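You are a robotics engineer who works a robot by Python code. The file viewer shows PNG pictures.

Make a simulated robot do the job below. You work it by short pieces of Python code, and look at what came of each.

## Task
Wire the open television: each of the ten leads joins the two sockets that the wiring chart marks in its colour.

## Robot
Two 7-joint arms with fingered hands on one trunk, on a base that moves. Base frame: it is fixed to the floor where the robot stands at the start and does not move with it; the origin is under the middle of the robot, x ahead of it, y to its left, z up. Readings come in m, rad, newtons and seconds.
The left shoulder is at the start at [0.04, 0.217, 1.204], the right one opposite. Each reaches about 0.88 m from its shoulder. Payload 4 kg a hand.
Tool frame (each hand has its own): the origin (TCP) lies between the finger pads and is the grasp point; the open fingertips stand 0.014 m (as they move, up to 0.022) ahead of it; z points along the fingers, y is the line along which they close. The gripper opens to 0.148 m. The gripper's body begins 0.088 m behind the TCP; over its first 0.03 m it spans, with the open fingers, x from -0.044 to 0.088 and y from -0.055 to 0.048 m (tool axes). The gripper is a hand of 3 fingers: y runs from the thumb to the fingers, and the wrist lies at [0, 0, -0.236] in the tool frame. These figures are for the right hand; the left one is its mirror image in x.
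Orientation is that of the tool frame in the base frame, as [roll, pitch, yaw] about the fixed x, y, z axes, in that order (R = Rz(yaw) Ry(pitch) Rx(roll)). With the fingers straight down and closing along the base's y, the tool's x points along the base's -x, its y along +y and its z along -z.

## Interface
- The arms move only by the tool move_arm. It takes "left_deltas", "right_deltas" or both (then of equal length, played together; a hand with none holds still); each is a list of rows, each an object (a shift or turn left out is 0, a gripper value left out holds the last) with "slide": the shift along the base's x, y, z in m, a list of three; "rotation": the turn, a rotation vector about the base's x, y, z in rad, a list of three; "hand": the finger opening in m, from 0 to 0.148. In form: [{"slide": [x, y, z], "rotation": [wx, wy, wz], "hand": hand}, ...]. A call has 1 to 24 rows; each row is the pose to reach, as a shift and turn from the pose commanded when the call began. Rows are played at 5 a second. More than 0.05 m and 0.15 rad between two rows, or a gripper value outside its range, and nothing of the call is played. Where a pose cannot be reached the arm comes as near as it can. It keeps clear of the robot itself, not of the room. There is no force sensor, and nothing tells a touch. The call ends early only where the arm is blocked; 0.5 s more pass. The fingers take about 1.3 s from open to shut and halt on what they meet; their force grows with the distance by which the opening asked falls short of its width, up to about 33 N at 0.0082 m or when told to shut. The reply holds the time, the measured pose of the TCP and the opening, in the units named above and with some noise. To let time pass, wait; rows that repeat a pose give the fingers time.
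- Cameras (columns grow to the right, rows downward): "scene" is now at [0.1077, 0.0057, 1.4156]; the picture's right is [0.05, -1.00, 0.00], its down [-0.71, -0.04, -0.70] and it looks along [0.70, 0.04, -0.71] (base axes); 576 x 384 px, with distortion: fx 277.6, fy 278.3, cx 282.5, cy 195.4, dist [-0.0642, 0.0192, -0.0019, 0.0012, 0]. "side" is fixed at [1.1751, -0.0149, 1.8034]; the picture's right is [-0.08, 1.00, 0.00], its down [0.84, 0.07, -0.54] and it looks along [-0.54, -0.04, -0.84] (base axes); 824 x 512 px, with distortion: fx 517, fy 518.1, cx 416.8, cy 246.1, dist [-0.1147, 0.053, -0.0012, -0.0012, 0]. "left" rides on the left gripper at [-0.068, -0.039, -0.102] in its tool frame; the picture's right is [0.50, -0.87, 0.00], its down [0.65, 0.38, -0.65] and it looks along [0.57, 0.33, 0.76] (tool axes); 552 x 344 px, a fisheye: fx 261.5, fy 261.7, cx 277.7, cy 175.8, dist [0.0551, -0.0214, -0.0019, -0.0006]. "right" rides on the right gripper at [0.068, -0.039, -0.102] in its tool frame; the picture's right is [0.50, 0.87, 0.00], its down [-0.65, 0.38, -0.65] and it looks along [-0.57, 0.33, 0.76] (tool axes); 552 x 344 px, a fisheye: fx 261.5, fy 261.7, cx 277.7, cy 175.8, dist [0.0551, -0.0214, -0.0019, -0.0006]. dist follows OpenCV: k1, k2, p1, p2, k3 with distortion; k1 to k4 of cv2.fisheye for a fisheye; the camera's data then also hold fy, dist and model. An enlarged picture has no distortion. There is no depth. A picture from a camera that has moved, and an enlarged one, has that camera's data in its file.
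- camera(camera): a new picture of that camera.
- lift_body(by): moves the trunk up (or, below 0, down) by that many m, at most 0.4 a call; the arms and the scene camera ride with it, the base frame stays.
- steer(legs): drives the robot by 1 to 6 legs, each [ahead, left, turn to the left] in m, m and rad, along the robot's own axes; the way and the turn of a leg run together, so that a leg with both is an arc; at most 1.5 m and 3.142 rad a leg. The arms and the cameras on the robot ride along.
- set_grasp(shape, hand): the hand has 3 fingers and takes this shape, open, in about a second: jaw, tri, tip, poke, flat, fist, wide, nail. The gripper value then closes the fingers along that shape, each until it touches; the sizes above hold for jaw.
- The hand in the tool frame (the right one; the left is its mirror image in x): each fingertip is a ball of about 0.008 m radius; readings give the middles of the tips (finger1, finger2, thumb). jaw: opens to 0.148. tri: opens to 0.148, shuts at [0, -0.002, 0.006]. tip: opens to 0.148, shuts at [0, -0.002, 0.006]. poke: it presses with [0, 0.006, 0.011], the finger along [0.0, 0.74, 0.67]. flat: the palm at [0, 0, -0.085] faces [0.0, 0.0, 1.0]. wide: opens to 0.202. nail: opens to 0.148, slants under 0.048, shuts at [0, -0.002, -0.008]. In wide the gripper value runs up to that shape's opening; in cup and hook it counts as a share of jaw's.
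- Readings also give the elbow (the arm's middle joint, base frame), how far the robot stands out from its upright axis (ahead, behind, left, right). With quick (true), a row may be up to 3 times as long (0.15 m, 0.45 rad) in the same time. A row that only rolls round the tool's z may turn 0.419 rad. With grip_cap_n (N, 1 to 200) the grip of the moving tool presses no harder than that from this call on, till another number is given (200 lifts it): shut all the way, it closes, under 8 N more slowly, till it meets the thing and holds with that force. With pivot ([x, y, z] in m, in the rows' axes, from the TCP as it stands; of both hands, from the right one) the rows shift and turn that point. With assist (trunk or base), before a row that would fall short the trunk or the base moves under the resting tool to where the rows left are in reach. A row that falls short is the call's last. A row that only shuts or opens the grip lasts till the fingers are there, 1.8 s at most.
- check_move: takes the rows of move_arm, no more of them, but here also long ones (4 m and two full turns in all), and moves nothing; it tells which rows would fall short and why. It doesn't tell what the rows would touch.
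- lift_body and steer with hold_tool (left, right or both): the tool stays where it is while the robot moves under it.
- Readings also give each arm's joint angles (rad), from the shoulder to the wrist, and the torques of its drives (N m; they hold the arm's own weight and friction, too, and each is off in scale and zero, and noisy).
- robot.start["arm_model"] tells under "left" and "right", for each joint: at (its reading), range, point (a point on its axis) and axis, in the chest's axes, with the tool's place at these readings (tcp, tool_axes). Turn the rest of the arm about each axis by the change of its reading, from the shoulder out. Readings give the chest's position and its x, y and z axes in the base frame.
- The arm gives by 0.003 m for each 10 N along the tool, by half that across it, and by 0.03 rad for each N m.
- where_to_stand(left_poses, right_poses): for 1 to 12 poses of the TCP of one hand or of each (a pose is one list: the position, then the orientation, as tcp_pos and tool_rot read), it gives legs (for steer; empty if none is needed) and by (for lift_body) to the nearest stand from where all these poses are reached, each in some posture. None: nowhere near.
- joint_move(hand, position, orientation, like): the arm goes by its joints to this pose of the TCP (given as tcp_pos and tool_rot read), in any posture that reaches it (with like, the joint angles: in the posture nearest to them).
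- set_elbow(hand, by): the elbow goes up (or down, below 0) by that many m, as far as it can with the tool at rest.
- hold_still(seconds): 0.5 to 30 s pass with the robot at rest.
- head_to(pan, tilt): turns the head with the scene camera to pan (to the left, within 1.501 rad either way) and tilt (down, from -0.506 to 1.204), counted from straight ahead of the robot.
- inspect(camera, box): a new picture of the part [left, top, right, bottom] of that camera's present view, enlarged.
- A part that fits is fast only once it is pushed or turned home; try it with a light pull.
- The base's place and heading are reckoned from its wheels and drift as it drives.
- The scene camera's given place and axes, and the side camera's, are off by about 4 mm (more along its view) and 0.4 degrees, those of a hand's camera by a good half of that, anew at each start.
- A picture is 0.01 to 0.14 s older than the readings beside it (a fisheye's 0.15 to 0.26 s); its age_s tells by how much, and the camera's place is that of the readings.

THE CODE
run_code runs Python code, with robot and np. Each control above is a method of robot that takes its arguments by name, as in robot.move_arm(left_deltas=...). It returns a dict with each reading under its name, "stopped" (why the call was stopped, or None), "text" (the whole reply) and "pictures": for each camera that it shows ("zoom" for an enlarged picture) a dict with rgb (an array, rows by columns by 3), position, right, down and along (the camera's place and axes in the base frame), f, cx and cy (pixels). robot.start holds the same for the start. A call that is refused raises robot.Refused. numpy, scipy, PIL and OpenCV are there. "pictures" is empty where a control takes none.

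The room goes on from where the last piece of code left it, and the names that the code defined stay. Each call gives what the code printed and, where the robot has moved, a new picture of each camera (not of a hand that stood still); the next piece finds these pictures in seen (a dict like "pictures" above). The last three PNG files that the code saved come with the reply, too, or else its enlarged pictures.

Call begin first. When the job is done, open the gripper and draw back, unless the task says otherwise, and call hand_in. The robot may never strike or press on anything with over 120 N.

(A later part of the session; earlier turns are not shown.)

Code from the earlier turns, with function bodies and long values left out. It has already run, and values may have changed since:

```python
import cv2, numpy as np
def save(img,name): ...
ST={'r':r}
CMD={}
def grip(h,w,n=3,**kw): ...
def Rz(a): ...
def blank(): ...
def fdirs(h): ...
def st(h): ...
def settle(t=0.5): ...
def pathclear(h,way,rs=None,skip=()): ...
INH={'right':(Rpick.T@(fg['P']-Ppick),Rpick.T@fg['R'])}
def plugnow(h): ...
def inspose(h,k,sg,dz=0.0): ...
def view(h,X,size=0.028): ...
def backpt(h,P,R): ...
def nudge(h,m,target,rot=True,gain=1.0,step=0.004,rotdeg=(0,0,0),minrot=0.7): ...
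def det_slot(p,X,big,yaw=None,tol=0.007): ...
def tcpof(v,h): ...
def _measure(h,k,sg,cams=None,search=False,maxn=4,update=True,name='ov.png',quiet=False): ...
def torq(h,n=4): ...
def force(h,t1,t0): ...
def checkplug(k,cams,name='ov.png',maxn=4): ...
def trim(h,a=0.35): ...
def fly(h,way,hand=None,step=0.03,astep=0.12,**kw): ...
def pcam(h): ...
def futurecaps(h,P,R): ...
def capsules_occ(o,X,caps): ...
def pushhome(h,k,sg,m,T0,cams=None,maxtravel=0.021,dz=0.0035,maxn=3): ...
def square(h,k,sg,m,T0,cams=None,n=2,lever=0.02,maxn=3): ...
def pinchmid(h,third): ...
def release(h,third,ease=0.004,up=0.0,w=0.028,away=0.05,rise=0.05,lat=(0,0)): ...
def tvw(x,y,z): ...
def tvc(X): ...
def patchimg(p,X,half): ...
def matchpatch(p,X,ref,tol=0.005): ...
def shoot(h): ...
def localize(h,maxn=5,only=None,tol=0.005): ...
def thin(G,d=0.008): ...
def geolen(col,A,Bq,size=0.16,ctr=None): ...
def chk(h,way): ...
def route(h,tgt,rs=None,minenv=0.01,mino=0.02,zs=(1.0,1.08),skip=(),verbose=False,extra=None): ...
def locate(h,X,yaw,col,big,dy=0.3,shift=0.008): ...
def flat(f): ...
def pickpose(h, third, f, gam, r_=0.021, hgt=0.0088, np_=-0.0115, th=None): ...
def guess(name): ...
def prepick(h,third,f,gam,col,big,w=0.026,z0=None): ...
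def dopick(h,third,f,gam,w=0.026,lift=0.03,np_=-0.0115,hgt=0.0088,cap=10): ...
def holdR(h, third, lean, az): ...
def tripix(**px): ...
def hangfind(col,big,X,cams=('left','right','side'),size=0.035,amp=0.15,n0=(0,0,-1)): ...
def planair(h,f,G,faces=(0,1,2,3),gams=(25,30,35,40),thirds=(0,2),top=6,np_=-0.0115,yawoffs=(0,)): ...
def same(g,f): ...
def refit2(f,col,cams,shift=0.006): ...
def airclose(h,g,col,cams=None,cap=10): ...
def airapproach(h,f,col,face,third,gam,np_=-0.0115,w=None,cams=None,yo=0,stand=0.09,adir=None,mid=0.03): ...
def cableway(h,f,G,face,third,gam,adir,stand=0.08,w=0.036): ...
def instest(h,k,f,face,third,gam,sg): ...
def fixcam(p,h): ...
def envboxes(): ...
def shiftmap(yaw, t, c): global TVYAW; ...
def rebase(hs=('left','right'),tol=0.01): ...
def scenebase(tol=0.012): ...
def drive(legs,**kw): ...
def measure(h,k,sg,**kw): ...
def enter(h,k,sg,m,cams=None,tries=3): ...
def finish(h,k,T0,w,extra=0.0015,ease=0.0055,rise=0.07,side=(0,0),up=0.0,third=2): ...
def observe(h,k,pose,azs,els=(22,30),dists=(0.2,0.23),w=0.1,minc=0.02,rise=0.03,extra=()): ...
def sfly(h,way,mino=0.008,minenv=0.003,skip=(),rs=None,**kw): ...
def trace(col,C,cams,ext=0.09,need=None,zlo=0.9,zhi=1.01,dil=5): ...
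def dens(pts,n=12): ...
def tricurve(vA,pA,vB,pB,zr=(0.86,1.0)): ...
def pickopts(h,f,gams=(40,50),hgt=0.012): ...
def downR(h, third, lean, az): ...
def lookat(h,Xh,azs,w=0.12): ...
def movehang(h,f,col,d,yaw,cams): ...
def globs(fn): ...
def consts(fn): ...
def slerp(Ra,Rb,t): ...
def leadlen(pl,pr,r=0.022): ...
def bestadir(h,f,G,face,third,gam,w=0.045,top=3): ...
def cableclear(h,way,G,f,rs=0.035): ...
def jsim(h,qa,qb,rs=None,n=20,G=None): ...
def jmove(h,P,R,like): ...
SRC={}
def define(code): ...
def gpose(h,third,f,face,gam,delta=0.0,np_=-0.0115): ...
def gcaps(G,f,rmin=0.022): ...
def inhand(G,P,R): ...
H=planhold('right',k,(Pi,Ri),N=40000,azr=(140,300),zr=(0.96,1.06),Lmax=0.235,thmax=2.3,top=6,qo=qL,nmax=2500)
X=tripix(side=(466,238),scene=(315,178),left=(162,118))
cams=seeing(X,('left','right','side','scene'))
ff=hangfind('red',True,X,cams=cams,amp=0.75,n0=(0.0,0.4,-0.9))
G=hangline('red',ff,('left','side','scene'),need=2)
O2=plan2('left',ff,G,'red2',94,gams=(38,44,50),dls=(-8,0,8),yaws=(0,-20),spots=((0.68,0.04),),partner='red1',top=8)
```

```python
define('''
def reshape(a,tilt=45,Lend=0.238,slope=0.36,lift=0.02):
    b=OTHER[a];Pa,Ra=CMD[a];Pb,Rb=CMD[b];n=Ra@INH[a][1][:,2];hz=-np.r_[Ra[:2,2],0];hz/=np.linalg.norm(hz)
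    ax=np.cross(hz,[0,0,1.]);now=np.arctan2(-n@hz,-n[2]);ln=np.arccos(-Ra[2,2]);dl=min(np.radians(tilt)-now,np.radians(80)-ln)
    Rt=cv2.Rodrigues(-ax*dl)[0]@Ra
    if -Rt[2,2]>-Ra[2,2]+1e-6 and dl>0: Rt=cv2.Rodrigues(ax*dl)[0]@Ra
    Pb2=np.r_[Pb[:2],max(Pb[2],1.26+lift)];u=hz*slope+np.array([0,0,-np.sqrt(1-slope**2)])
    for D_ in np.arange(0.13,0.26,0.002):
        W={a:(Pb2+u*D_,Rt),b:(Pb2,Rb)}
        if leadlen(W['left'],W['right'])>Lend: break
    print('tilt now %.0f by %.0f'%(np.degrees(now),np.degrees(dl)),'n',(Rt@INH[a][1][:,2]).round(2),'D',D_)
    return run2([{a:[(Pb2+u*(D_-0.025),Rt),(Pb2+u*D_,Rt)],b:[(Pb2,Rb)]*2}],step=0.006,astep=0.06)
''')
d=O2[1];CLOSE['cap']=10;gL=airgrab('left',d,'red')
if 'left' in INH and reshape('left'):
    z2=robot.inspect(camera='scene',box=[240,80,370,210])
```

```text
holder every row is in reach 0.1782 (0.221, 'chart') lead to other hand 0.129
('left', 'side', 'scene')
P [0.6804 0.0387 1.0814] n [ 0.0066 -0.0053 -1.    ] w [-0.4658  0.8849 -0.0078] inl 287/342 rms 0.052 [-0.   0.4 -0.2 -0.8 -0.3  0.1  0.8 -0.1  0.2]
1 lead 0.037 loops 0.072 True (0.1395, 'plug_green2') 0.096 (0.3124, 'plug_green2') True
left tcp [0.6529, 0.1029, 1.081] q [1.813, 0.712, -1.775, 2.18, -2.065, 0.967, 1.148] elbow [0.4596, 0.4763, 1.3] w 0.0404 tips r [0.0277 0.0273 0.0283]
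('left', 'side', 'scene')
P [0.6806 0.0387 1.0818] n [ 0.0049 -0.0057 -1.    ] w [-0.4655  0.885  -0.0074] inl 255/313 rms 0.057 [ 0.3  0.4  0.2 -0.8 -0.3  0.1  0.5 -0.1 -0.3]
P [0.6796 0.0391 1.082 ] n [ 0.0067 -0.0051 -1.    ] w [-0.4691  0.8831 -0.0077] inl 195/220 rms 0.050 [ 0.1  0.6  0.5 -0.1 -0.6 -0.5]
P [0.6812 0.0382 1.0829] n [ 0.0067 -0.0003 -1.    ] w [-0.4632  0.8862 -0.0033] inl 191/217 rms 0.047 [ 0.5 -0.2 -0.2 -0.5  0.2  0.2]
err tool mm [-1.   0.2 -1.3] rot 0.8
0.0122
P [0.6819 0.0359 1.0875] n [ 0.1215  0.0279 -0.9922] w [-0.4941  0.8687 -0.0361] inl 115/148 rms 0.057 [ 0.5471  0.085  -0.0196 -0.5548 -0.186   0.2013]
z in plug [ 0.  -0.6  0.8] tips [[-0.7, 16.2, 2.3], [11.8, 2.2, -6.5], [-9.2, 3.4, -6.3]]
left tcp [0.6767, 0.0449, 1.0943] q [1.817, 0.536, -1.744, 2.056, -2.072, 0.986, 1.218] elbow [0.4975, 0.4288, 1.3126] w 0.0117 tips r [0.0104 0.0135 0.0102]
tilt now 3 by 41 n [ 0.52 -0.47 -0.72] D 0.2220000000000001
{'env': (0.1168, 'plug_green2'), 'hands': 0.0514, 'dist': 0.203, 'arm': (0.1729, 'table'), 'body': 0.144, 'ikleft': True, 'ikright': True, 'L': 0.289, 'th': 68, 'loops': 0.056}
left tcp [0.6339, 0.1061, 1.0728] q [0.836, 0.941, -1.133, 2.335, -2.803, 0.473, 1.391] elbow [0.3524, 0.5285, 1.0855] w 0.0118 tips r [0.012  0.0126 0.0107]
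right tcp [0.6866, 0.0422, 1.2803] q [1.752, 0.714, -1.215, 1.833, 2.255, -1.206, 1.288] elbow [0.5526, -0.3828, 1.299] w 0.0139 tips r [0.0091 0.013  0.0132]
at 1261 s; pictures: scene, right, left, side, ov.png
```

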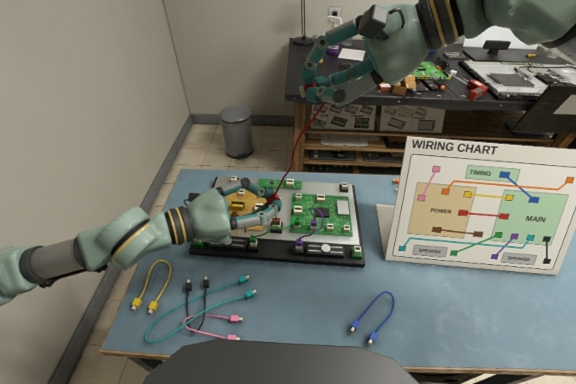

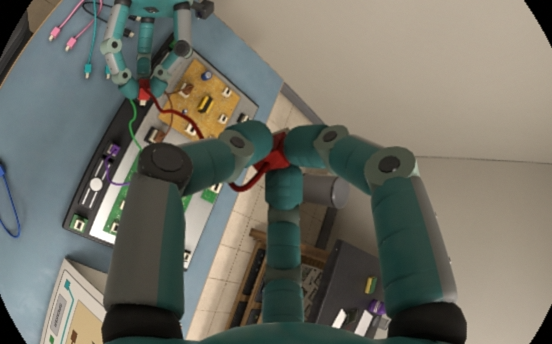

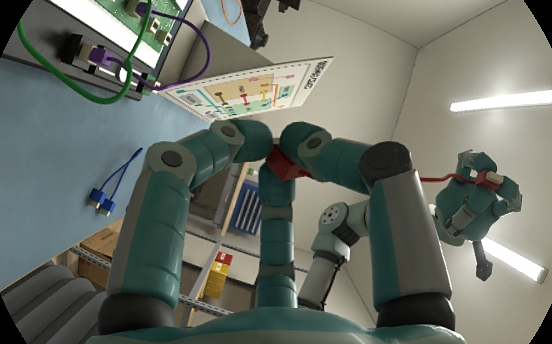

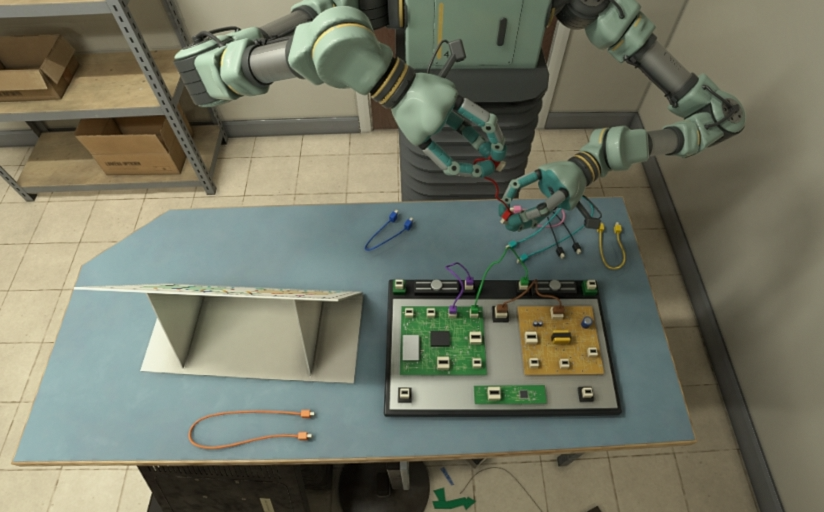

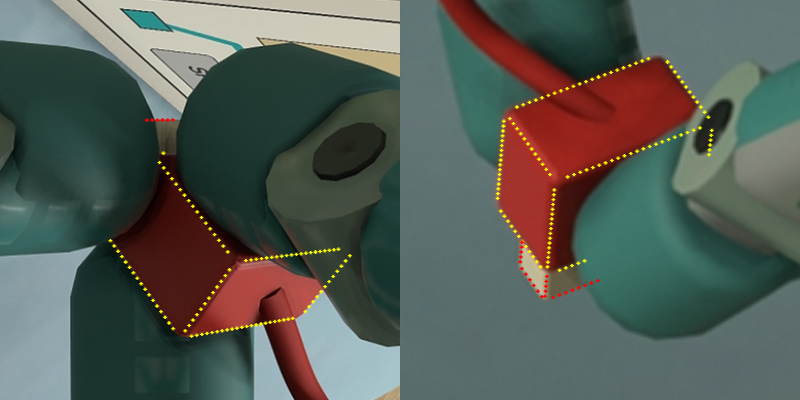

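```python
define(SRC['letgo'].replace("def letgo(a):","def letgo(a,az=None):").replace("hz/=np.linalg.norm(hz);az=np.arctan2(hz[1],hz[0]);","hz/=np.linalg.norm(hz);h2=hz if az is None else dirv(np.radians(az),0);").replace("way=[(Pc+hz*0.05,Rc),(Pc+hz*0.10+np.array([0,0,0.02]),Rn)]","way=[(Pc+hz*0.04,slerp(Rc,Rn,0.4)),(Pc+hz*0.04+h2*0.06+np.array([0,0,0.02]),Rz(np.arctan2(h2[1],h2[0])-np.arctan2(hz[1],hz[0]))@Rn)]"))
define('''
def findhang(col,X0=None,n0=(0,0,-1),amp=0.9,holder=None):
    holder=holder or max(INH,key=lambda h:CMD[h][0][2]);big=col in ('red','blue','brown')
    if X0 is None:
        P=CMD[holder][0];V=np.asarray(cable(col,P-np.array([0,0,0.26]),cams=('side','scene'),ext=0.11,up=0.17));V=V[V[:,2]>0.99]
        n=(np.linalg.norm(V[:,None]-V[None],axis=2)<0.008).sum(1);X0=V[np.argmax(n)];X0=V[np.linalg.norm(V-X0,axis=1)<0.012].mean(0);print('blob',X0.round(3))
    cams=seeing(X0,('left','right','side','scene'));print(cams)
    f=hangfind(col,big,X0,cams=cams,amp=amp,n0=n0)
    return f
''')
if letgo('left',az=95):
    ff=findhang('red');G=hangline('red',ff,('left','side','scene'),need=2)
```

```text
{'env': (0.1132, 'plug_green2'), 'hands': 0.1541, 'dist': 0.201, 'arm': (0.1309, 'table'), 'body': 0.134, 'ikleft': True, 'ikright': True, 'L': 0.285, 'th': 65, 'loops': 0.04}
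left tcp [0.6627, 0.0551, 1.069] q [0.735, 0.695, -0.965, 2.248, -2.714, 0.677, 1.089] elbow [0.3822, 0.4682, 1.029] w 0.012 tips r [0.0114 0.0126 0.0107]
right tcp [0.6861, 0.0415, 1.2802] q [1.752, 0.714, -1.215, 1.833, 2.255, -1.206, 1.288] elbow [0.5526, -0.3828, 1.299] w 0.0152 tips r [0.0098 0.0126 0.0132]
loops 0.027
left tcp [0.6351, 0.1486, 1.0883] q [1.285, 0.897, -1.201, 1.902, -1.403, 1.171, -0.26] elbow [0.4102, 0.527, 1.1768] w 0.0695 tips r [0.0429 0.0431 0.0428]
blob [0.681 0.034 1.08 ]
('left', 'side', 'scene')
P [0.6808 0.035  1.0741] n [-0.0004  0.0035 -1.    ] w [-0.8875  0.4609  0.0019] inl 261/335 rms 0.051 [ 0.3402  0.1078  0.7578 -0.2845 -0.1493 -0.0883 -0.0563  0.0414 -0.6675]
lead 0.227 largest gap 0.015 [(0, 0, 16), (-5, -10, 33), (-5, -17, 54), (-4, -17, 75), (-7, -6, 93), (-5, 1, 113), (2, 2, 134), (4, -3, 153), (10, -11, 171), (-2, -12, 185), (3, -1, 199)]
at 1275 s; pictures: scene, left, side, ov.png
```

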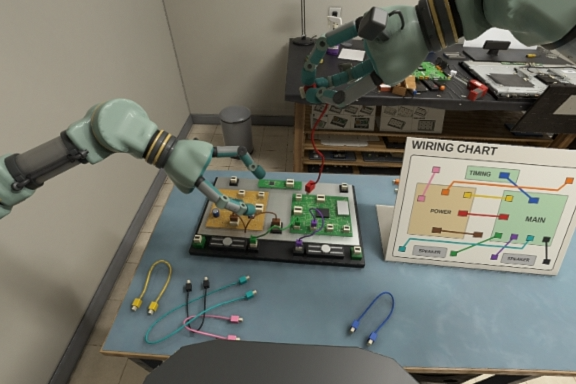

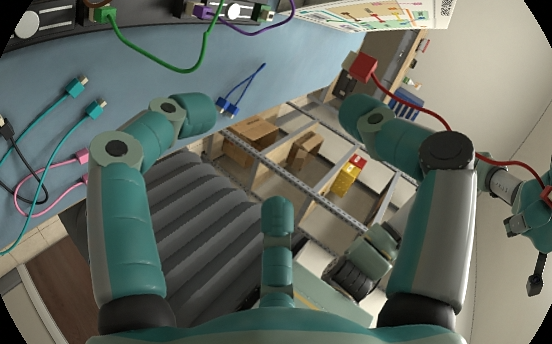

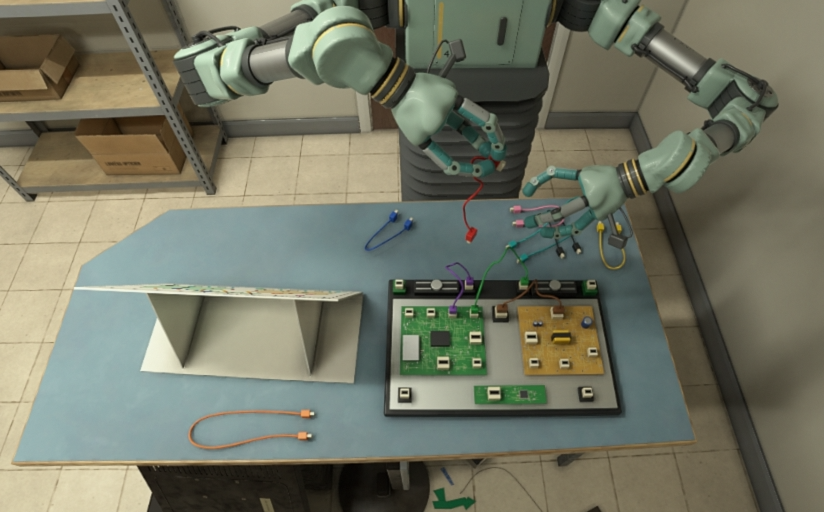

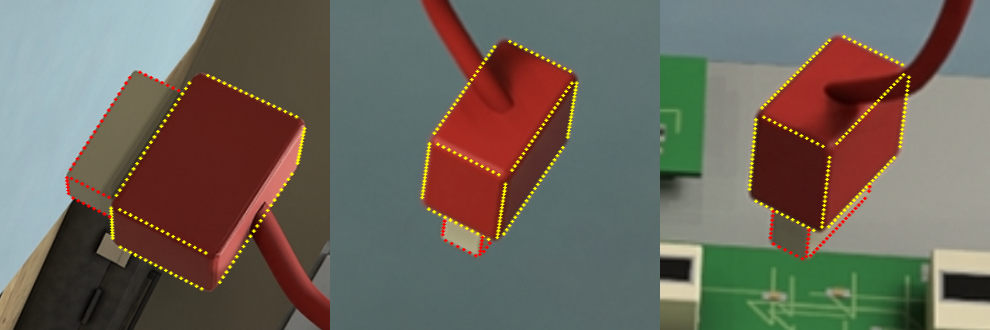

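```python
b=ff['P']-0.016*ff['R'][:,2]
vs=[view(c,b,0.022) for c in ('left','side','scene')]+[view('right',backpt('right',*CMD['right']),0.025)]
save(np.hstack([cv2.resize(np.asarray(v['rgb']),(400,400)) for v in vs]),'k.png')
print(consts(view))
```

```text
[('view', ('_view', 'fixcam'), [None, ('left', 'right')])]
at 1275 s; pictures: k.png
```

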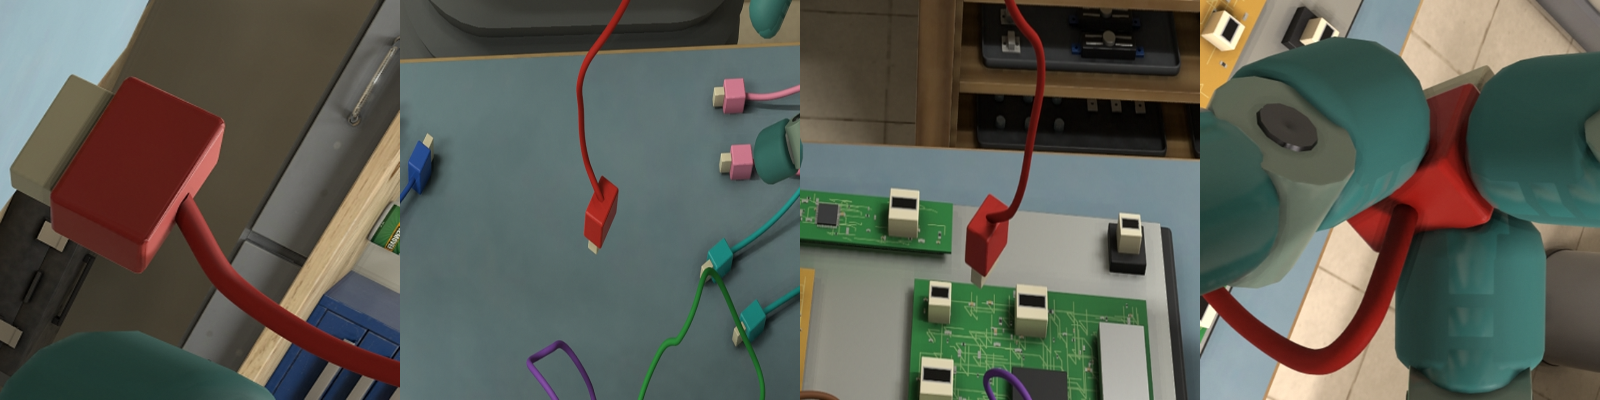

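```python
for i in range(4):
    ff=hangfind('red',True,ff['P']+np.array([0,0,0.004]),cams=('left','side','scene'),amp=0.1)
    print(ST['r']['clock'] if 'clock' in ST['r'] else '',np.degrees(np.arctan2(ff['R'][1,1],ff['R'][0,1])).round(1));settle(2.0)
```

```text
P [0.6809 0.035  1.0742] n [-0.0001  0.0034 -1.    ] w [-0.8874  0.4609  0.0017] inl 258/336 rms 0.050 [ 0.2715  0.2765  0.77   -0.2012 -0.2447 -0.1343 -0.0712 -0.0322 -0.6335]
1275.3 152.6
P [0.6809 0.0351 1.0742] n [ 0.0001  0.0031 -1.    ] w [-0.8876  0.4606  0.0013] inl 255/328 rms 0.052 [ 0.2724  0.2892  0.7824 -0.1926 -0.2514 -0.1417 -0.0805 -0.0383 -0.6385]
1277.3 152.6
P [0.6809 0.035  1.0742] n [ 0.      0.0031 -1.    ] w [-0.8875  0.4608  0.0014] inl 256/331 rms 0.052 [ 0.2696  0.2798  0.7801 -0.198  -0.2455 -0.1423 -0.0723 -0.0348 -0.6358]
1279.3 152.6
P [0.6809 0.035  1.0742] n [ 0.0002  0.0031 -1.    ] w [-0.8875  0.4608  0.0013] inl 255/331 rms 0.052 [ 0.2724  0.282   0.7858 -0.194  -0.2471 -0.1432 -0.0792 -0.0354 -0.6406]
1281.3 152.6
at 1283 s; pictures: scene, side, ov.png
```

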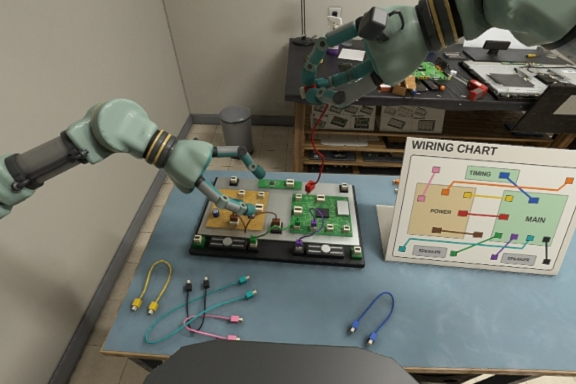

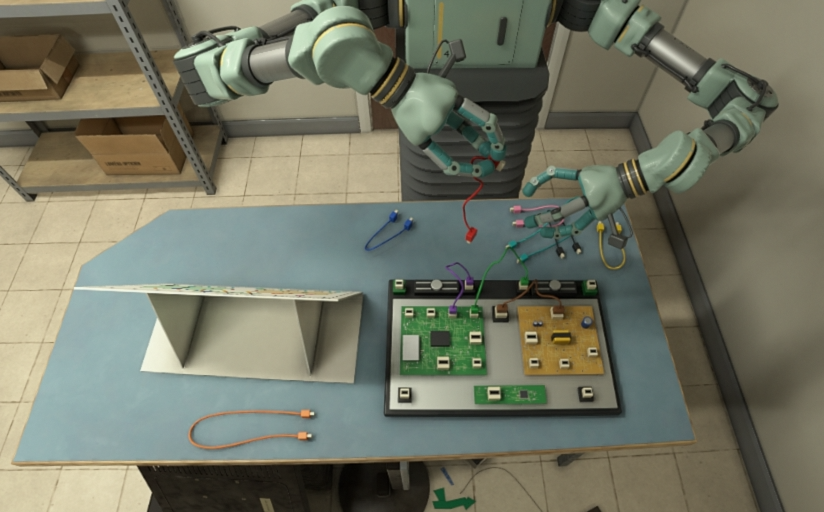

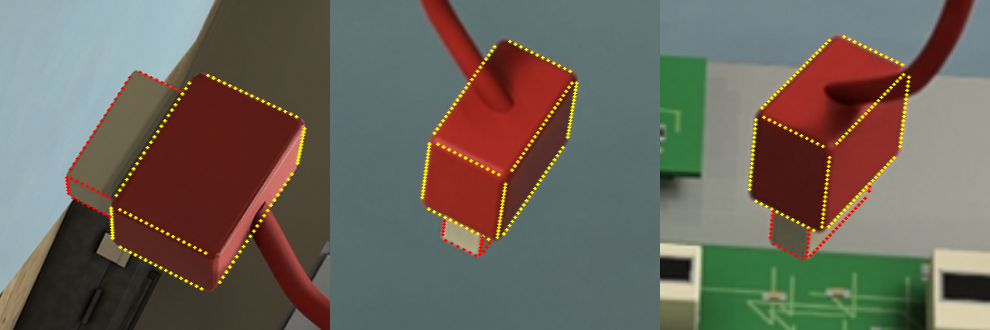

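```python
O1=plan2('left',ff,G,'red1',-86,gams=(20,24,28,32),dls=(-8,0,8),yaws=(0,),spots=(None,),partner='red2',top=8)
O2=plan2('left',ff,G,'red1',-176,gams=(20,24,28,32),dls=(-8,0,8),yaws=(0,),spots=(None,),partner='red2',top=8);blank()
```

```text
face 0 third 0 g28 d0 yaw 0 spot None gap 0 az 94 cab 0.008 oth 0.023 mg 0.15 0 0 [-2.4  1.7  1.6] [-2.7  2.2  2.6]
face 0 third 2 g32 d0 yaw 0 spot None gap 2 az 94 cab 0.009 oth 0.033 mg 0.20 2 0 [-2.2  1.3 -2.2] [-2.3  2.  -1.5]
face 0 third 2 g28 d0 yaw 0 spot None gap 2 az 94 cab 0.008 oth 0.023 mg 0.27 2 0 [-2.1  1.3 -2.3] [-2.2  1.9 -1.4]
face 0 third 2 g32 d-8 yaw 0 spot None gap 2 az 91 cab 0.011 oth 0.032 mg 0.09 2 0 [-2.3  1.3 -2.2] [-2.2  2.  -1.7]
{'cable': 22, 'arm': 2, 'ik2': 8, 'cableway': 8, 'ik': 4, 'other': 10}
face 1 third 2 g32 d0 yaw 0 spot None gap 2 az 4 cab 0.015 oth 0.041 mg 0.24 0 2 [-1.5  1.7  1.4] [-2.4  1.  -1.6]
face 1 third 0 g28 d0 yaw 0 spot None gap 0 az 4 cab 0.013 oth 0.031 mg 0.14 0 0 [-1.6  1.7 -0.6] [-2.7  1.6  1.9]
face 1 third 2 g32 d-8 yaw 0 spot None gap 2 az 1 cab 0.016 oth 0.044 mg 0.17 0 2 [-1.6  1.6  1.5] [-2.4  1.  -1.6]
face 1 third 0 g28 d8 yaw 0 spot None gap 0 az 6 cab 0.014 oth 0.031 mg 0.19 0 0 [-1.6  1.9 -0.7] [-2.7  1.5  1.9]
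face 1 third 0 g28 d-8 yaw 0 spot None gap 0 az 2 cab 0.015 oth 0.035 mg 0.07 0 0 [-1.6  1.6 -0.5] [-2.8  1.7  1.8]
face 1 third 2 g32 d8 yaw 0 spot None gap 2 az 6 cab 0.014 oth 0.041 mg 0.30 0 2 [-1.5  1.9  1.3] [-2.5  1.  -1.6]
face 1 third 2 g28 d0 yaw 0 spot None gap 2 az 4 cab 0.013 oth 0.031 mg 0.29 0 2 [-1.6  1.7  1.5] [-2.3  1.  -1.8]
face 1 third 0 g32 d8 yaw 0 spot None gap 0 az 6 cab 0.014 oth 0.041 mg 0.08 0 0 [-1.5  1.9 -0.8] [-2.8  1.5  2. ]
{'cable': 14, 'arm': 4, 'ik2': 14, 'ik': 8, 'other': 18}
at 1283 s; pictures: blank.png
```

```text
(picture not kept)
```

```python
O1=plan2('left',ff,G,'red1',-86,gams=(30,),dls=(0,),thirds=(2,),yaws=(0,),spots=(None,),partner='red2',top=2)
CLOSE['cap']=10;gL=airgrab('left',O1[0],'red')
if 'left' in INH: insinfo('left','red1')
```

```text
face 0 third 2 g30 d0 yaw 0 spot None gap 2 az 94 cab 0.009 oth 0.028 mg 0.24 2 0 [-2.2  1.3 -2.3] [-2.2  2.  -1.4]
{'ik': 1, 'ik2': 1, 'other': 1}
('left', 'side', 'scene')
P [0.6809 0.0351 1.0742] n [ 0.0003  0.0026 -1.    ] w [-0.8874  0.461   0.0009] inl 270/338 rms 0.053 [ 0.3  0.3  0.8 -0.2 -0.3 -0.1 -0.1 -0.1 -0.6]
3 lead 0.031 loops 0.08 True (0.1376, 'plug_green2') 0.0578 (0.2525, 'table') True
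left tcp [0.6161, 0.0663, 1.0854] q [1.969, 0.419, -1.822, 2.278, -2.262, 1.34, -2.126] elbow [0.5055, 0.3885, 1.3624] w 0.0397 tips r [0.0275 0.0281 0.028 ]
('left', 'side', 'scene')
P [0.6803 0.035  1.0736] n [-0.0041  0.003  -1.    ] w [-0.8853  0.4649  0.005 ] inl 209/252 rms 0.055 [ 0.   0.   0.2 -0.1 -0.1 -0.1  0.1  0.1 -0. ]
P [0.6803 0.0347 1.0736] n [-0.0037 -0.0004 -1.    ] w [-0.8853  0.465   0.003 ] inl 202/222 rms 0.052 [ 0.  -0.1  0.2 -0.   0.1 -0.2]
P [0.6806 0.0345 1.0739] n [-0.0078  0.0014 -1.    ] w [-0.8856  0.4644  0.0075] inl 209/233 rms 0.054 [ 0.1 -0.3  0.1 -0.1  0.3 -0.1]
err tool mm [ 0.3  0.  -0.2] rot 0.5
0.0083
P [0.6824 0.0334 1.0738] n [ 0.2217 -0.1123 -0.9686] w [-0.8534  0.4582 -0.2484] inl 114/146 rms 0.047 [ 0.3674 -0.279  -0.1002 -0.3666  0.2727  0.0879]
z in plug [ 0.   -0.27  0.96] tips [[9.8, 0.4, -10.5], [-11.5, 2.4, -10.8], [-0.8, 16.4, -7.6]]
left tcp [0.6737, 0.0392, 1.0871] q [1.934, 0.339, -1.82, 2.035, -2.176, 1.271, -2.276] elbow [0.5175, 0.362, 1.3552] w 0.0083 tips r [0.0121 0.0109 0.0111]
left red1 sg 1 third az 95 gap az -84 (-0.0033, 'trafo') {'green': 0.076, 'purple': 0.118, 'brown': 0.021} (array([ 1.49,  0.36, -1.78,  1.08, -1.67,  1.37,  1.8 ]), 0.76)
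left red1 sg -1 third az -84 gap az 95 (0.0092, 'power') {'green': 0.059, 'purple': 0.077, 'brown': 0.024} (array([ 1.51,  0.05, -1.87,  0.91, -2.18,  1.81, -1.27]), 0.45)
at 1303 s; pictures: scene, left, side, ov.png
```

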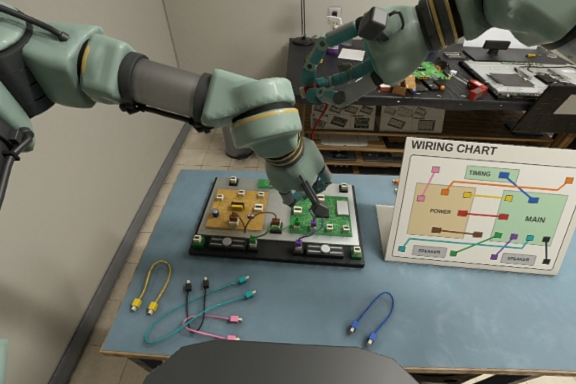

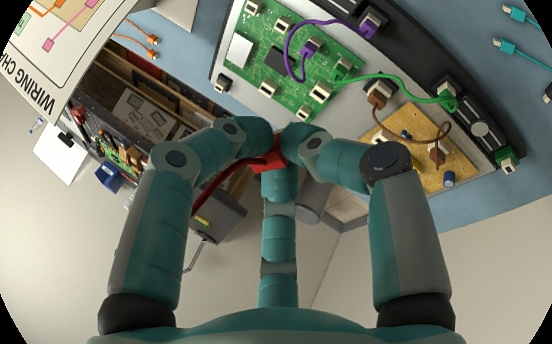

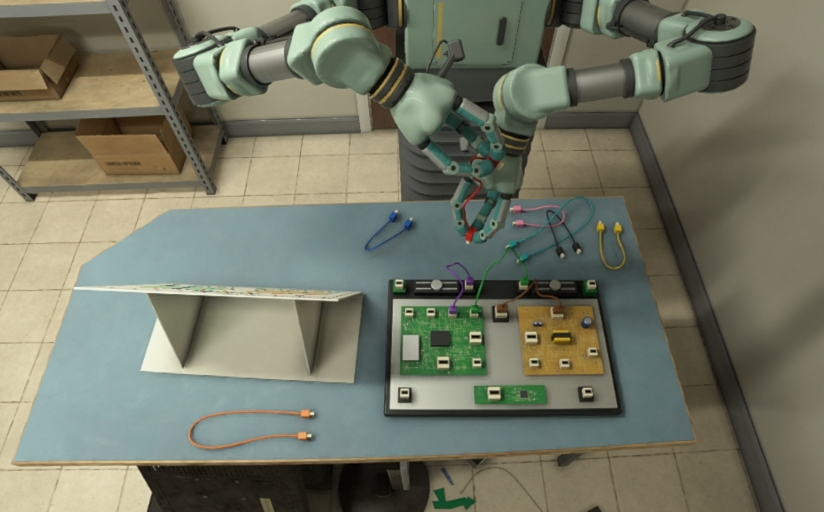

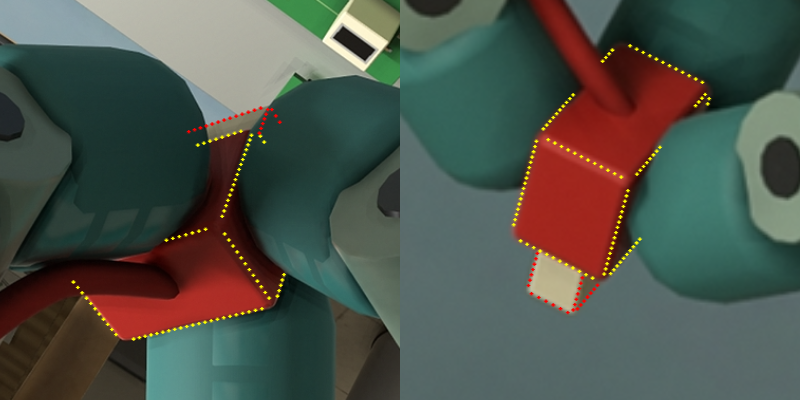

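```python
grip('left',0.0,n=1,grip_cap_n=7)
k='red1';sg=-1;Pi,Ri=inspose('left',k,sg,0.016)
Ph,Rh=H[0];Ph=Ph+np.array([0,0,0.003])
W=plan_pair(dict(left=(Pi,Ri),right=(Ph,Rh)),N=400)
if run2([W]):
    if run2([dict(left=[(Pi,Ri)],right=[(Ph,Rh)])],env=0.005,step=0.006):
        trim('left');m=measure('left',k,sg,search=True);print(tipsin('left'))
```

```text
rolls {'left': -119, 'right': -119} {'left': False, 'right': False}
cost 6.77 {'hands': -0.008, 'L': np.float64(0.261), 'th': 145, 'loops': 0.014, 'left': 0.44, 'right': 0.29, 'arms': -0.004} 399
{'env': (0.0397, 'red1'), 'hands': -0.0131, 'dist': 0.176, 'arm': (0.1313, 'chartbk'), 'body': 0.057, 'ikleft': True, 'ikright': True, 'L': 0.262, 'th': 147, 'loops': 0.014}
at 1304 s; pictures: scene, side
```

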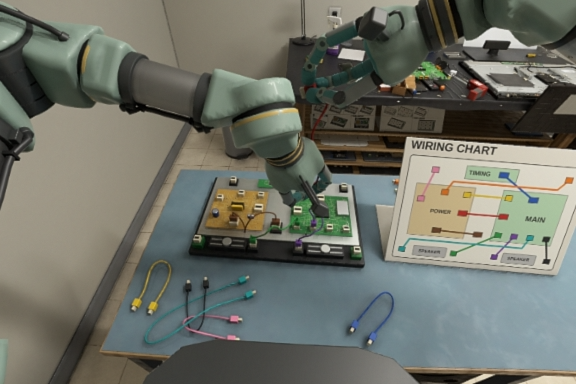

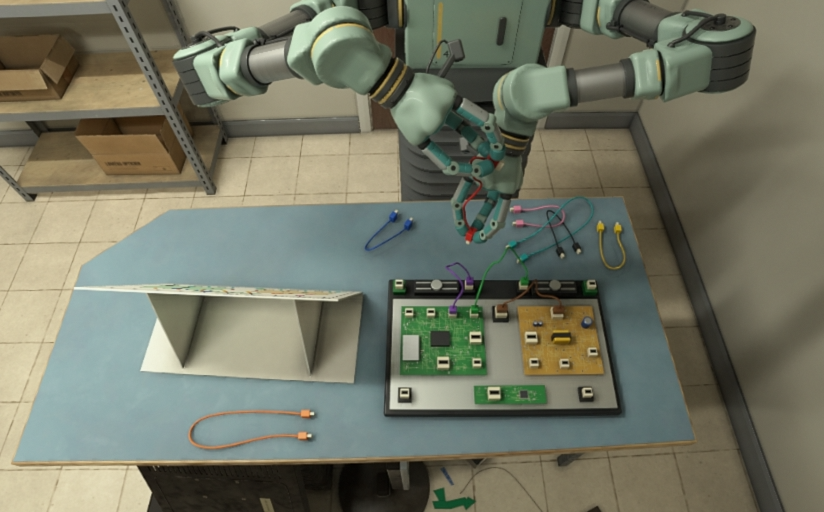

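```python
Pc,Rc=CMD['left'];c=plugnow('left')[0]
for yw in (-45,-38,-32,-26,-20,-15):
    Q=Rz(np.radians(yw));tgt=(c+Q@(Pc-c),Q@Rc);q=armok('left',[tgt],mg=0.04);print(yw,None if q is None else q.round(2),chk('left',[tgt])[:40])
    if q is not None and chk('left',[tgt]).startswith('every'): break
sfly('left',[tgt],step=0.005,astep=0.05);st('left')
grip('left',0.05,n=4,grip_cap_n=10);INH.pop('left',None);GAP.pop('left',None)
Pc,Rc=CMD['left'];hz=-np.r_[Rc[:2,2],0];hz/=np.linalg.norm(hz)
way=[(Pc+hz*0.05,Rc),(Pc+hz*0.05+np.array([0,0.07,0.01]),Rz(0.5)@Rc)];print(pathclear('left',way),chk('left',way));sfly('left',way,step=0.01);settle(2.5)
ff=findhang('red',amp=0.15);G=hangline('red',ff,('left','side','scene'),need=2)
```

```text
-45 None left hand would fall short: row 1 (row 1
-38 None left hand would fall short: row 1 (row 1
-32 None left hand would fall short: row 1 (row 1
-26 [ 1.88  0.44 -1.81  1.92 -1.85  1.06 -2.95] every row is in reach
left tcp [0.6756, 0.0404, 1.0875] q [1.883, 0.44, -1.794, 1.936, -1.868, 1.073, -2.932] elbow [0.5121, 0.3995, 1.3349] w 0.0077 tips r [0.0121 0.0109 0.0111]
{'ik': True, 'env': (0.1472, 'plug_purple2'), 'other': 0.0521, 'arm': (0.3284, 'plug_green2'), 'q': array([ 1.98,  0.67, -1.86,  2.21, -2.14,  1.26, -2.4 ])} every row is in reach
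blob [0.682 0.03  1.081]
('left', 'side', 'scene')
P [0.681 0.033 1.073] n [-0.0047  0.0001 -1.    ] w [-0.5218  0.8531  0.0025] inl 300/363 rms 0.058 [-0.2493 -0.1696 -0.0201 -0.7026  0.0607  0.0973  0.9513  0.1086 -0.0754]
Traceback (most recent call last):
  File "code251", line 9, in <module>
    ff=findhang('red',amp=0.15);G=hangline('red',ff,('left','side','scene'),need=2)
                                  ~~~~~~~~^^^^^^^^^^^^^^^^^^^^^^^^^^^^^^^^^^^^^^^^^
  File "code40", line 21, in cable
    vv=[view(c,X+[0,0,up*0.4],max(ext,up*0.6)) for c in cams]
        ~~~~^^^^^^^^^^^^^^^^^^^^^^^^^^^^^^^^^^
  File "code40", line 15, in view
    z=_view(h,X,size)
  File "code3", line 36, in zoom
    return robot.inspect(camera=cam,box=[int(round(b)) for b in box])['pictures']['zoom']
           ~~~~~~~~~~~~~^^^^^^^^^^^^^^^^^^^^^^^^^^^^^^^^^^^^^^^^^^^^^
Refused: -85 is not a number from 0 to 344
at 1315 s; pictures: scene, left, side, ov.png
```

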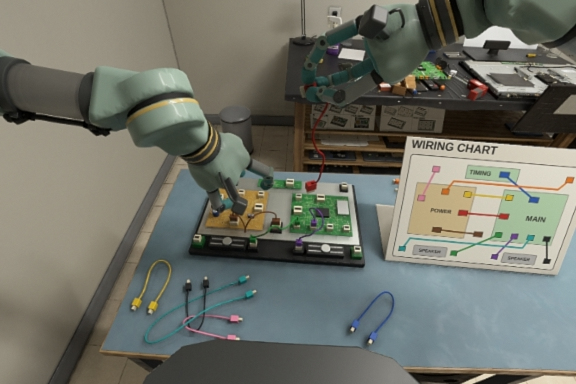

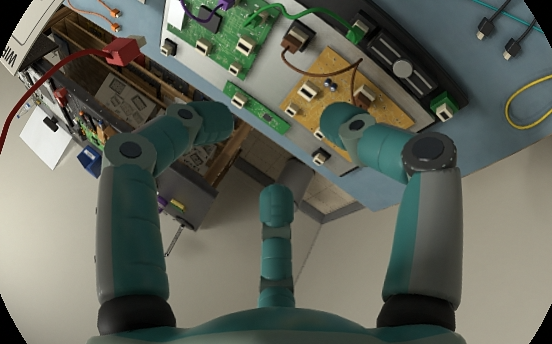

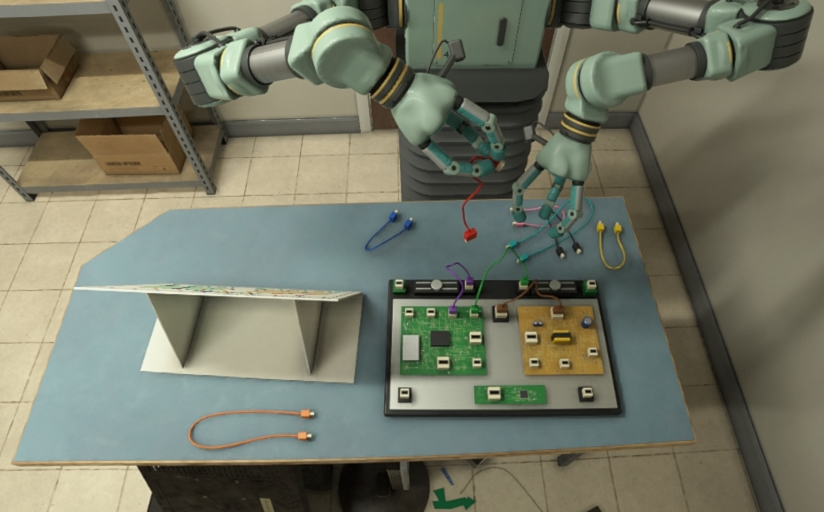

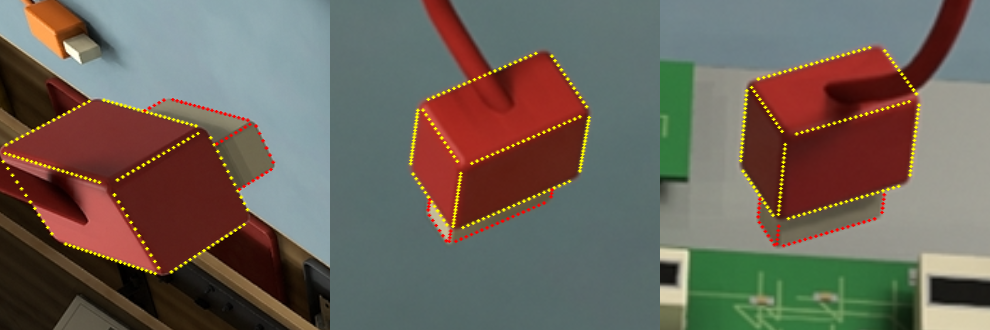

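```python
import inspect as _i
st('left');st('right')
a=robot.camera(camera='side')['pictures']['side']['rgb'];b=robot.camera(camera='scene')['pictures']['scene']['rgb']
from PIL import Image
Image.fromarray(a).save('a.png');Image.fromarray(b).save('b.png')
```

```text
left tcp [0.648, 0.1502, 1.0961] q [2.004, 0.663, -1.868, 2.224, -2.133, 1.255, -2.384] elbow [0.4553, 0.462, 1.3534] w 0.0501 tips r [0.0323 0.0335 0.0331]
right tcp [0.6861, 0.0416, 1.28] q [1.752, 0.716, -1.215, 1.834, 2.255, -1.206, 1.29] elbow [0.551, -0.3828, 1.3003] w 0.0152 tips r [0.0092 0.0125 0.0132]
at 1315 s; pictures: a.png, b.png
```

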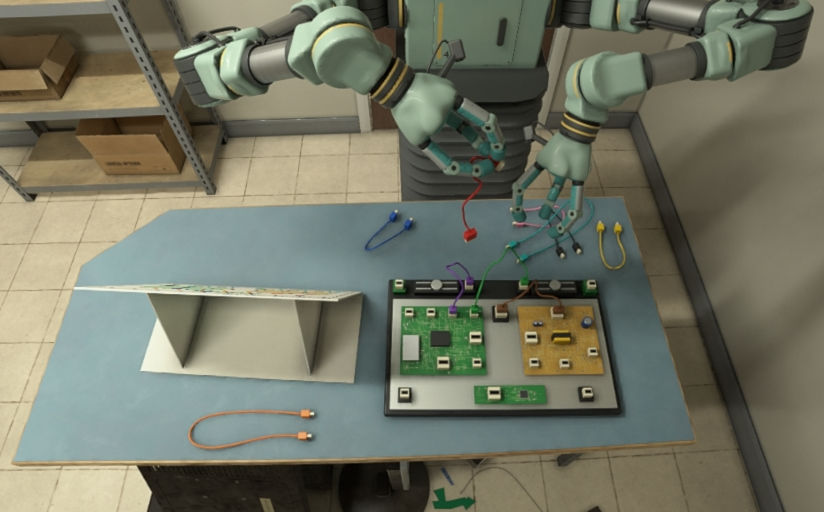

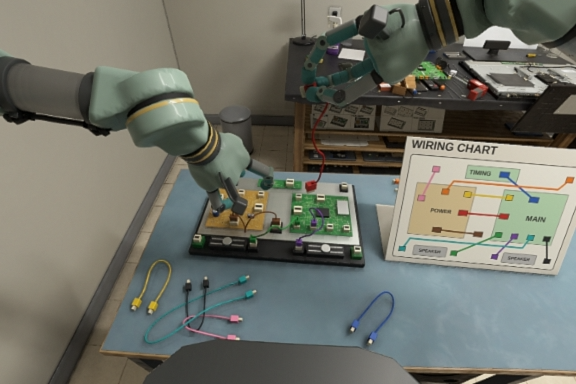

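```python
h='left'
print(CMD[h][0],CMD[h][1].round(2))
q0=np.array(ST['r']['left_joint angles'])
for face in (0,1,2,3):
    P,R=gpose(h,2,ff,face,np.radians(28),0)
    d=R@fdirs(h)[2]
    print(face,'third az',np.degrees(np.arctan2(d[1],d[0])).round(), 'z',R[:,2].round(2))
    for lg in (False,True):
        ro=rollof(CMD[h][1],R,lg)
        q=armok(h,[(CMD[h][0]+(P-CMD[h][0])*t,rotpath(CMD[h][1],R,t,lg)) for t in np.linspace(0.1,1,10)],q0=q0)
        print('  roll',np.degrees(ro).round(),None if q is None else q.round(2))
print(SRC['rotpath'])
```

```text
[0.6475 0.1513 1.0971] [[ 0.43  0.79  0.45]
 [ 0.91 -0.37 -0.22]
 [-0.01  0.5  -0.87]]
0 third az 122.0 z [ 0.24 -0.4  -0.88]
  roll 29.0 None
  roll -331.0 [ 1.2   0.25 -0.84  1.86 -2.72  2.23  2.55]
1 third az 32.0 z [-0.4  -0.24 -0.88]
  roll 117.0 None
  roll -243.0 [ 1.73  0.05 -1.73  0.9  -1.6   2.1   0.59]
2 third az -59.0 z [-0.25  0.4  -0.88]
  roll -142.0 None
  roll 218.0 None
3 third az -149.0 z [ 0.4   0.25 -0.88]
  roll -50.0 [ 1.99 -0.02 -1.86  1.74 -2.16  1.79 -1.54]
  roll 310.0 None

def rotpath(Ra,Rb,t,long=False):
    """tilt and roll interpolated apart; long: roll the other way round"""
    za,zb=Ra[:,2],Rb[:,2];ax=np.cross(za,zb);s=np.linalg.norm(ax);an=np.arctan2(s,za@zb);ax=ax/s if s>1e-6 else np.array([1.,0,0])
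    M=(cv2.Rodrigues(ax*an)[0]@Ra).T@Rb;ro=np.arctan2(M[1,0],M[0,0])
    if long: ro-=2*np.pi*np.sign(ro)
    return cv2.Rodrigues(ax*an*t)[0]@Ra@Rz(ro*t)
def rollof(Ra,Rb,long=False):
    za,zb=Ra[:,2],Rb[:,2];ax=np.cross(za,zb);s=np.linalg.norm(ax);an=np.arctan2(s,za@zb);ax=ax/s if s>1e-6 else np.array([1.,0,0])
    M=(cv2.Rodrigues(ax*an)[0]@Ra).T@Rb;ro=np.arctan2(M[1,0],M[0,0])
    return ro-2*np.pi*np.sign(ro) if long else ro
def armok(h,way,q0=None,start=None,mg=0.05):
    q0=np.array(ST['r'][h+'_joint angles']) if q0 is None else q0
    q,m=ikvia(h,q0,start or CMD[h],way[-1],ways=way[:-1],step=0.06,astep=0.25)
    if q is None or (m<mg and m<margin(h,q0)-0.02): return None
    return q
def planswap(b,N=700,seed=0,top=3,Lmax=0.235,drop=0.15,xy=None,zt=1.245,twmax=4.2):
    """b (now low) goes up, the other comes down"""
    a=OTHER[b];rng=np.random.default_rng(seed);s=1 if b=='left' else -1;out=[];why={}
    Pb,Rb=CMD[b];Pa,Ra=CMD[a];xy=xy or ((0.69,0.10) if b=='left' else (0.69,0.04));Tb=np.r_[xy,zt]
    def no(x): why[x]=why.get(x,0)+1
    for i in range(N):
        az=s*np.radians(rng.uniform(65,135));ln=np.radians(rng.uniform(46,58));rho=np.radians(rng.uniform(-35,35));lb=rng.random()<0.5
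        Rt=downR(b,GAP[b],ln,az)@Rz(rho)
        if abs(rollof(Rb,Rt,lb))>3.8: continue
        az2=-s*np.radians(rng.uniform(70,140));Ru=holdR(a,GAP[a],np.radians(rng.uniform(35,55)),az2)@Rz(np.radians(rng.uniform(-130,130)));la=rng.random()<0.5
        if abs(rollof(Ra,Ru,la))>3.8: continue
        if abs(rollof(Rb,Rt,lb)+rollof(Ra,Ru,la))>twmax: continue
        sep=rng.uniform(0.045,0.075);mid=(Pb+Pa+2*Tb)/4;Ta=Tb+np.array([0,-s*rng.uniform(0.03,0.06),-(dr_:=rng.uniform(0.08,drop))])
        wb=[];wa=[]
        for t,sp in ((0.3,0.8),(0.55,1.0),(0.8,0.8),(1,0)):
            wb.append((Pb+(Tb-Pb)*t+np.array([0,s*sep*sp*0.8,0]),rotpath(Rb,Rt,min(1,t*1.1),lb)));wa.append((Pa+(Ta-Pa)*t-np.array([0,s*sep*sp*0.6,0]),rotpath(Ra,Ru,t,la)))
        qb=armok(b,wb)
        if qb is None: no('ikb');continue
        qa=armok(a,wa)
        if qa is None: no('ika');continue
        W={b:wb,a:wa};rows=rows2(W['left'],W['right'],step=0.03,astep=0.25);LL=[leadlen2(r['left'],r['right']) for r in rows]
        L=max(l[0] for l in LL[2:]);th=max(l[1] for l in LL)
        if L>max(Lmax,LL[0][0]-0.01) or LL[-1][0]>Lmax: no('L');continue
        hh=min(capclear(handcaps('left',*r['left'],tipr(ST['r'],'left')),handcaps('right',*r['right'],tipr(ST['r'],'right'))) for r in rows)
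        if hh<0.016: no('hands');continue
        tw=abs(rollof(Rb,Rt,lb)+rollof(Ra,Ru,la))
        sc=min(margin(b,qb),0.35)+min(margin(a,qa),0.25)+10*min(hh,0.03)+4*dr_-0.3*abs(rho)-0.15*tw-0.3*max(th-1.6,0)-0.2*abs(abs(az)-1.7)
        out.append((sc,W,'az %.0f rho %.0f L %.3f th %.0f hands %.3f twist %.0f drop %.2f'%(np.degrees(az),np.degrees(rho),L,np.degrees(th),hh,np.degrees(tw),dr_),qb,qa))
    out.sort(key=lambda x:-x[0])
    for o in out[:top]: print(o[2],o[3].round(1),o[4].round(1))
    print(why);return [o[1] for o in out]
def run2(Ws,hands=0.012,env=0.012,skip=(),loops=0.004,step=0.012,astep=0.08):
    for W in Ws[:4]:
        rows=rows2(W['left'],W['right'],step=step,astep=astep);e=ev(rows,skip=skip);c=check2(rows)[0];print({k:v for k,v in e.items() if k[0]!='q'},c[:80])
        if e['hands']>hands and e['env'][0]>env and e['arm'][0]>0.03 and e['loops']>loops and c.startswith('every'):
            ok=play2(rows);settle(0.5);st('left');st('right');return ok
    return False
at 1315 s; pictures: none, as the robot has not moved
```

```python
h='left'
Pt,Rt=gpose(h,2,ff,0,np.radians(28),0)
P0,R0=CMD[h];Pb=np.array([0.635,0.19,1.10])
way=[(Pb,R0)]+[(Pb,rotpath(R0,Rt,t,True)) for t in np.linspace(0.125,1,8)]
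c=pathclear(h,way);print(c['ik'],c['env'],c['other'],c['arm'])
print(wayclear(h,way,linecaps(G)+plugcaps(ff),rs=0.033).min(), lclear(h,way,0.033))
print(armok(h,way))
if c['ik'] and c['env'][0]>0.03 and c['other']>0.02:
    print(chk(h,way[:5])[:100]);fly(h,way[:5],step=0.02,astep=0.13)
    print(chk(h,way[5:])[:100]);fly(h,way[5:],step=0.02,astep=0.13)
    settle(0.5);st(h)
```

```text
True (0.1591, 'plug_green2') 0.0905 (0.2583, 'table')
0.07 0.104
[ 1.3388  0.7765 -0.9892  2.0526 -2.1613  1.8546  2.6524]
every row is in reach
every row is in reach
left tcp [0.635, 0.1896, 1.0995] q [1.34, 0.778, -0.983, 2.079, -2.169, 1.866, 2.67] elbow [0.4438, 0.4983, 1.1897] w 0.0501 tips r [0.0323 0.0335 0.0331]
at 1331 s; pictures: scene, left, side
```

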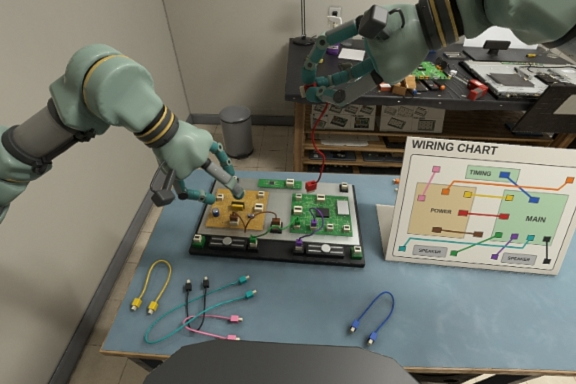

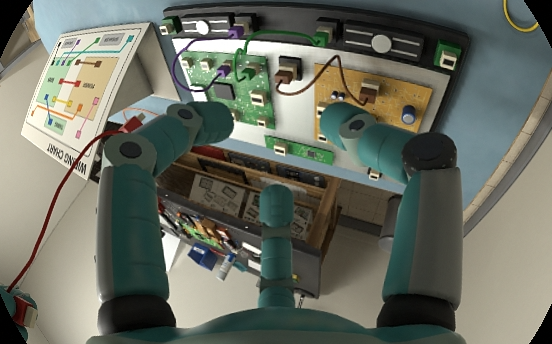

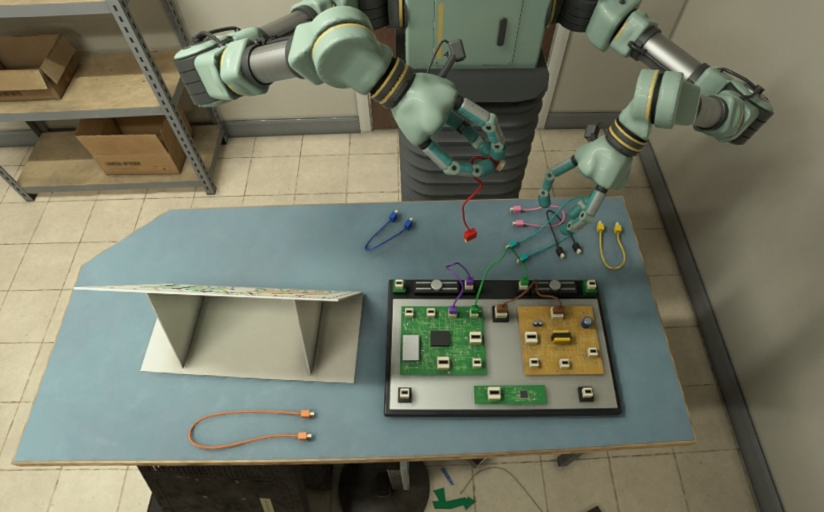

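```python
f=refit3(ff,'red');print(f['P'],f['R'].round(2),f['inl'],f['n'])
ff=f
G=hangline('red',ff,('side','scene'))
D=plan2('left',ff,G,'red1',-86,gams=(20,24,28,32),dls=(0,),thirds=(2,),yaws=(0,),partner='red2')
```

```text
('left', 'side', 'scene')
P [0.6807 0.0331 1.0733] n [-0.0007 -0.001  -1.    ] w [-0.5196  0.8544 -0.0005] inl 260/309 rms 0.055 [-0.4  0.   0.2 -0.4 -0.1 -0.2  0.8  0.1 -0. ]
[0.6807 0.0331 1.0733] [[-0.85 -0.52 -0.  ]
 [-0.52  0.85 -0.  ]
 [ 0.   -0.   -1.  ]] 260 309
lead 0.222 largest gap 0.024 [(0, 0, 16), (-4, -11, 33), (-4, -15, 54), (-4, -17, 76), (-8, -6, 93), (-7, 2, 113), (0, 6, 133), (3, 0, 153), (0, -8, 168), (-9, -8, 186), (1, 5, 198)]
face 0 third 2 g32 d0 yaw 0 spot None gap 2 az 94 cab 0.011 oth 0.038 mg 0.13 0 2 [-2.4  1.8  2.9] [-1.9  1.9 -1.4]
face 0 third 2 g28 d0 yaw 0 spot None gap 2 az 94 cab 0.008 oth 0.029 mg 0.15 0 2 [-2.4  1.8  2.8] [-1.9  1.8 -1.3]
{'cable': 3, 'ik2': 2, 'cableway': 1, 'other': 2}
at 1331 s; pictures: 3304_zoom.png, 3306_zoom.png, 3308_zoom.png
```

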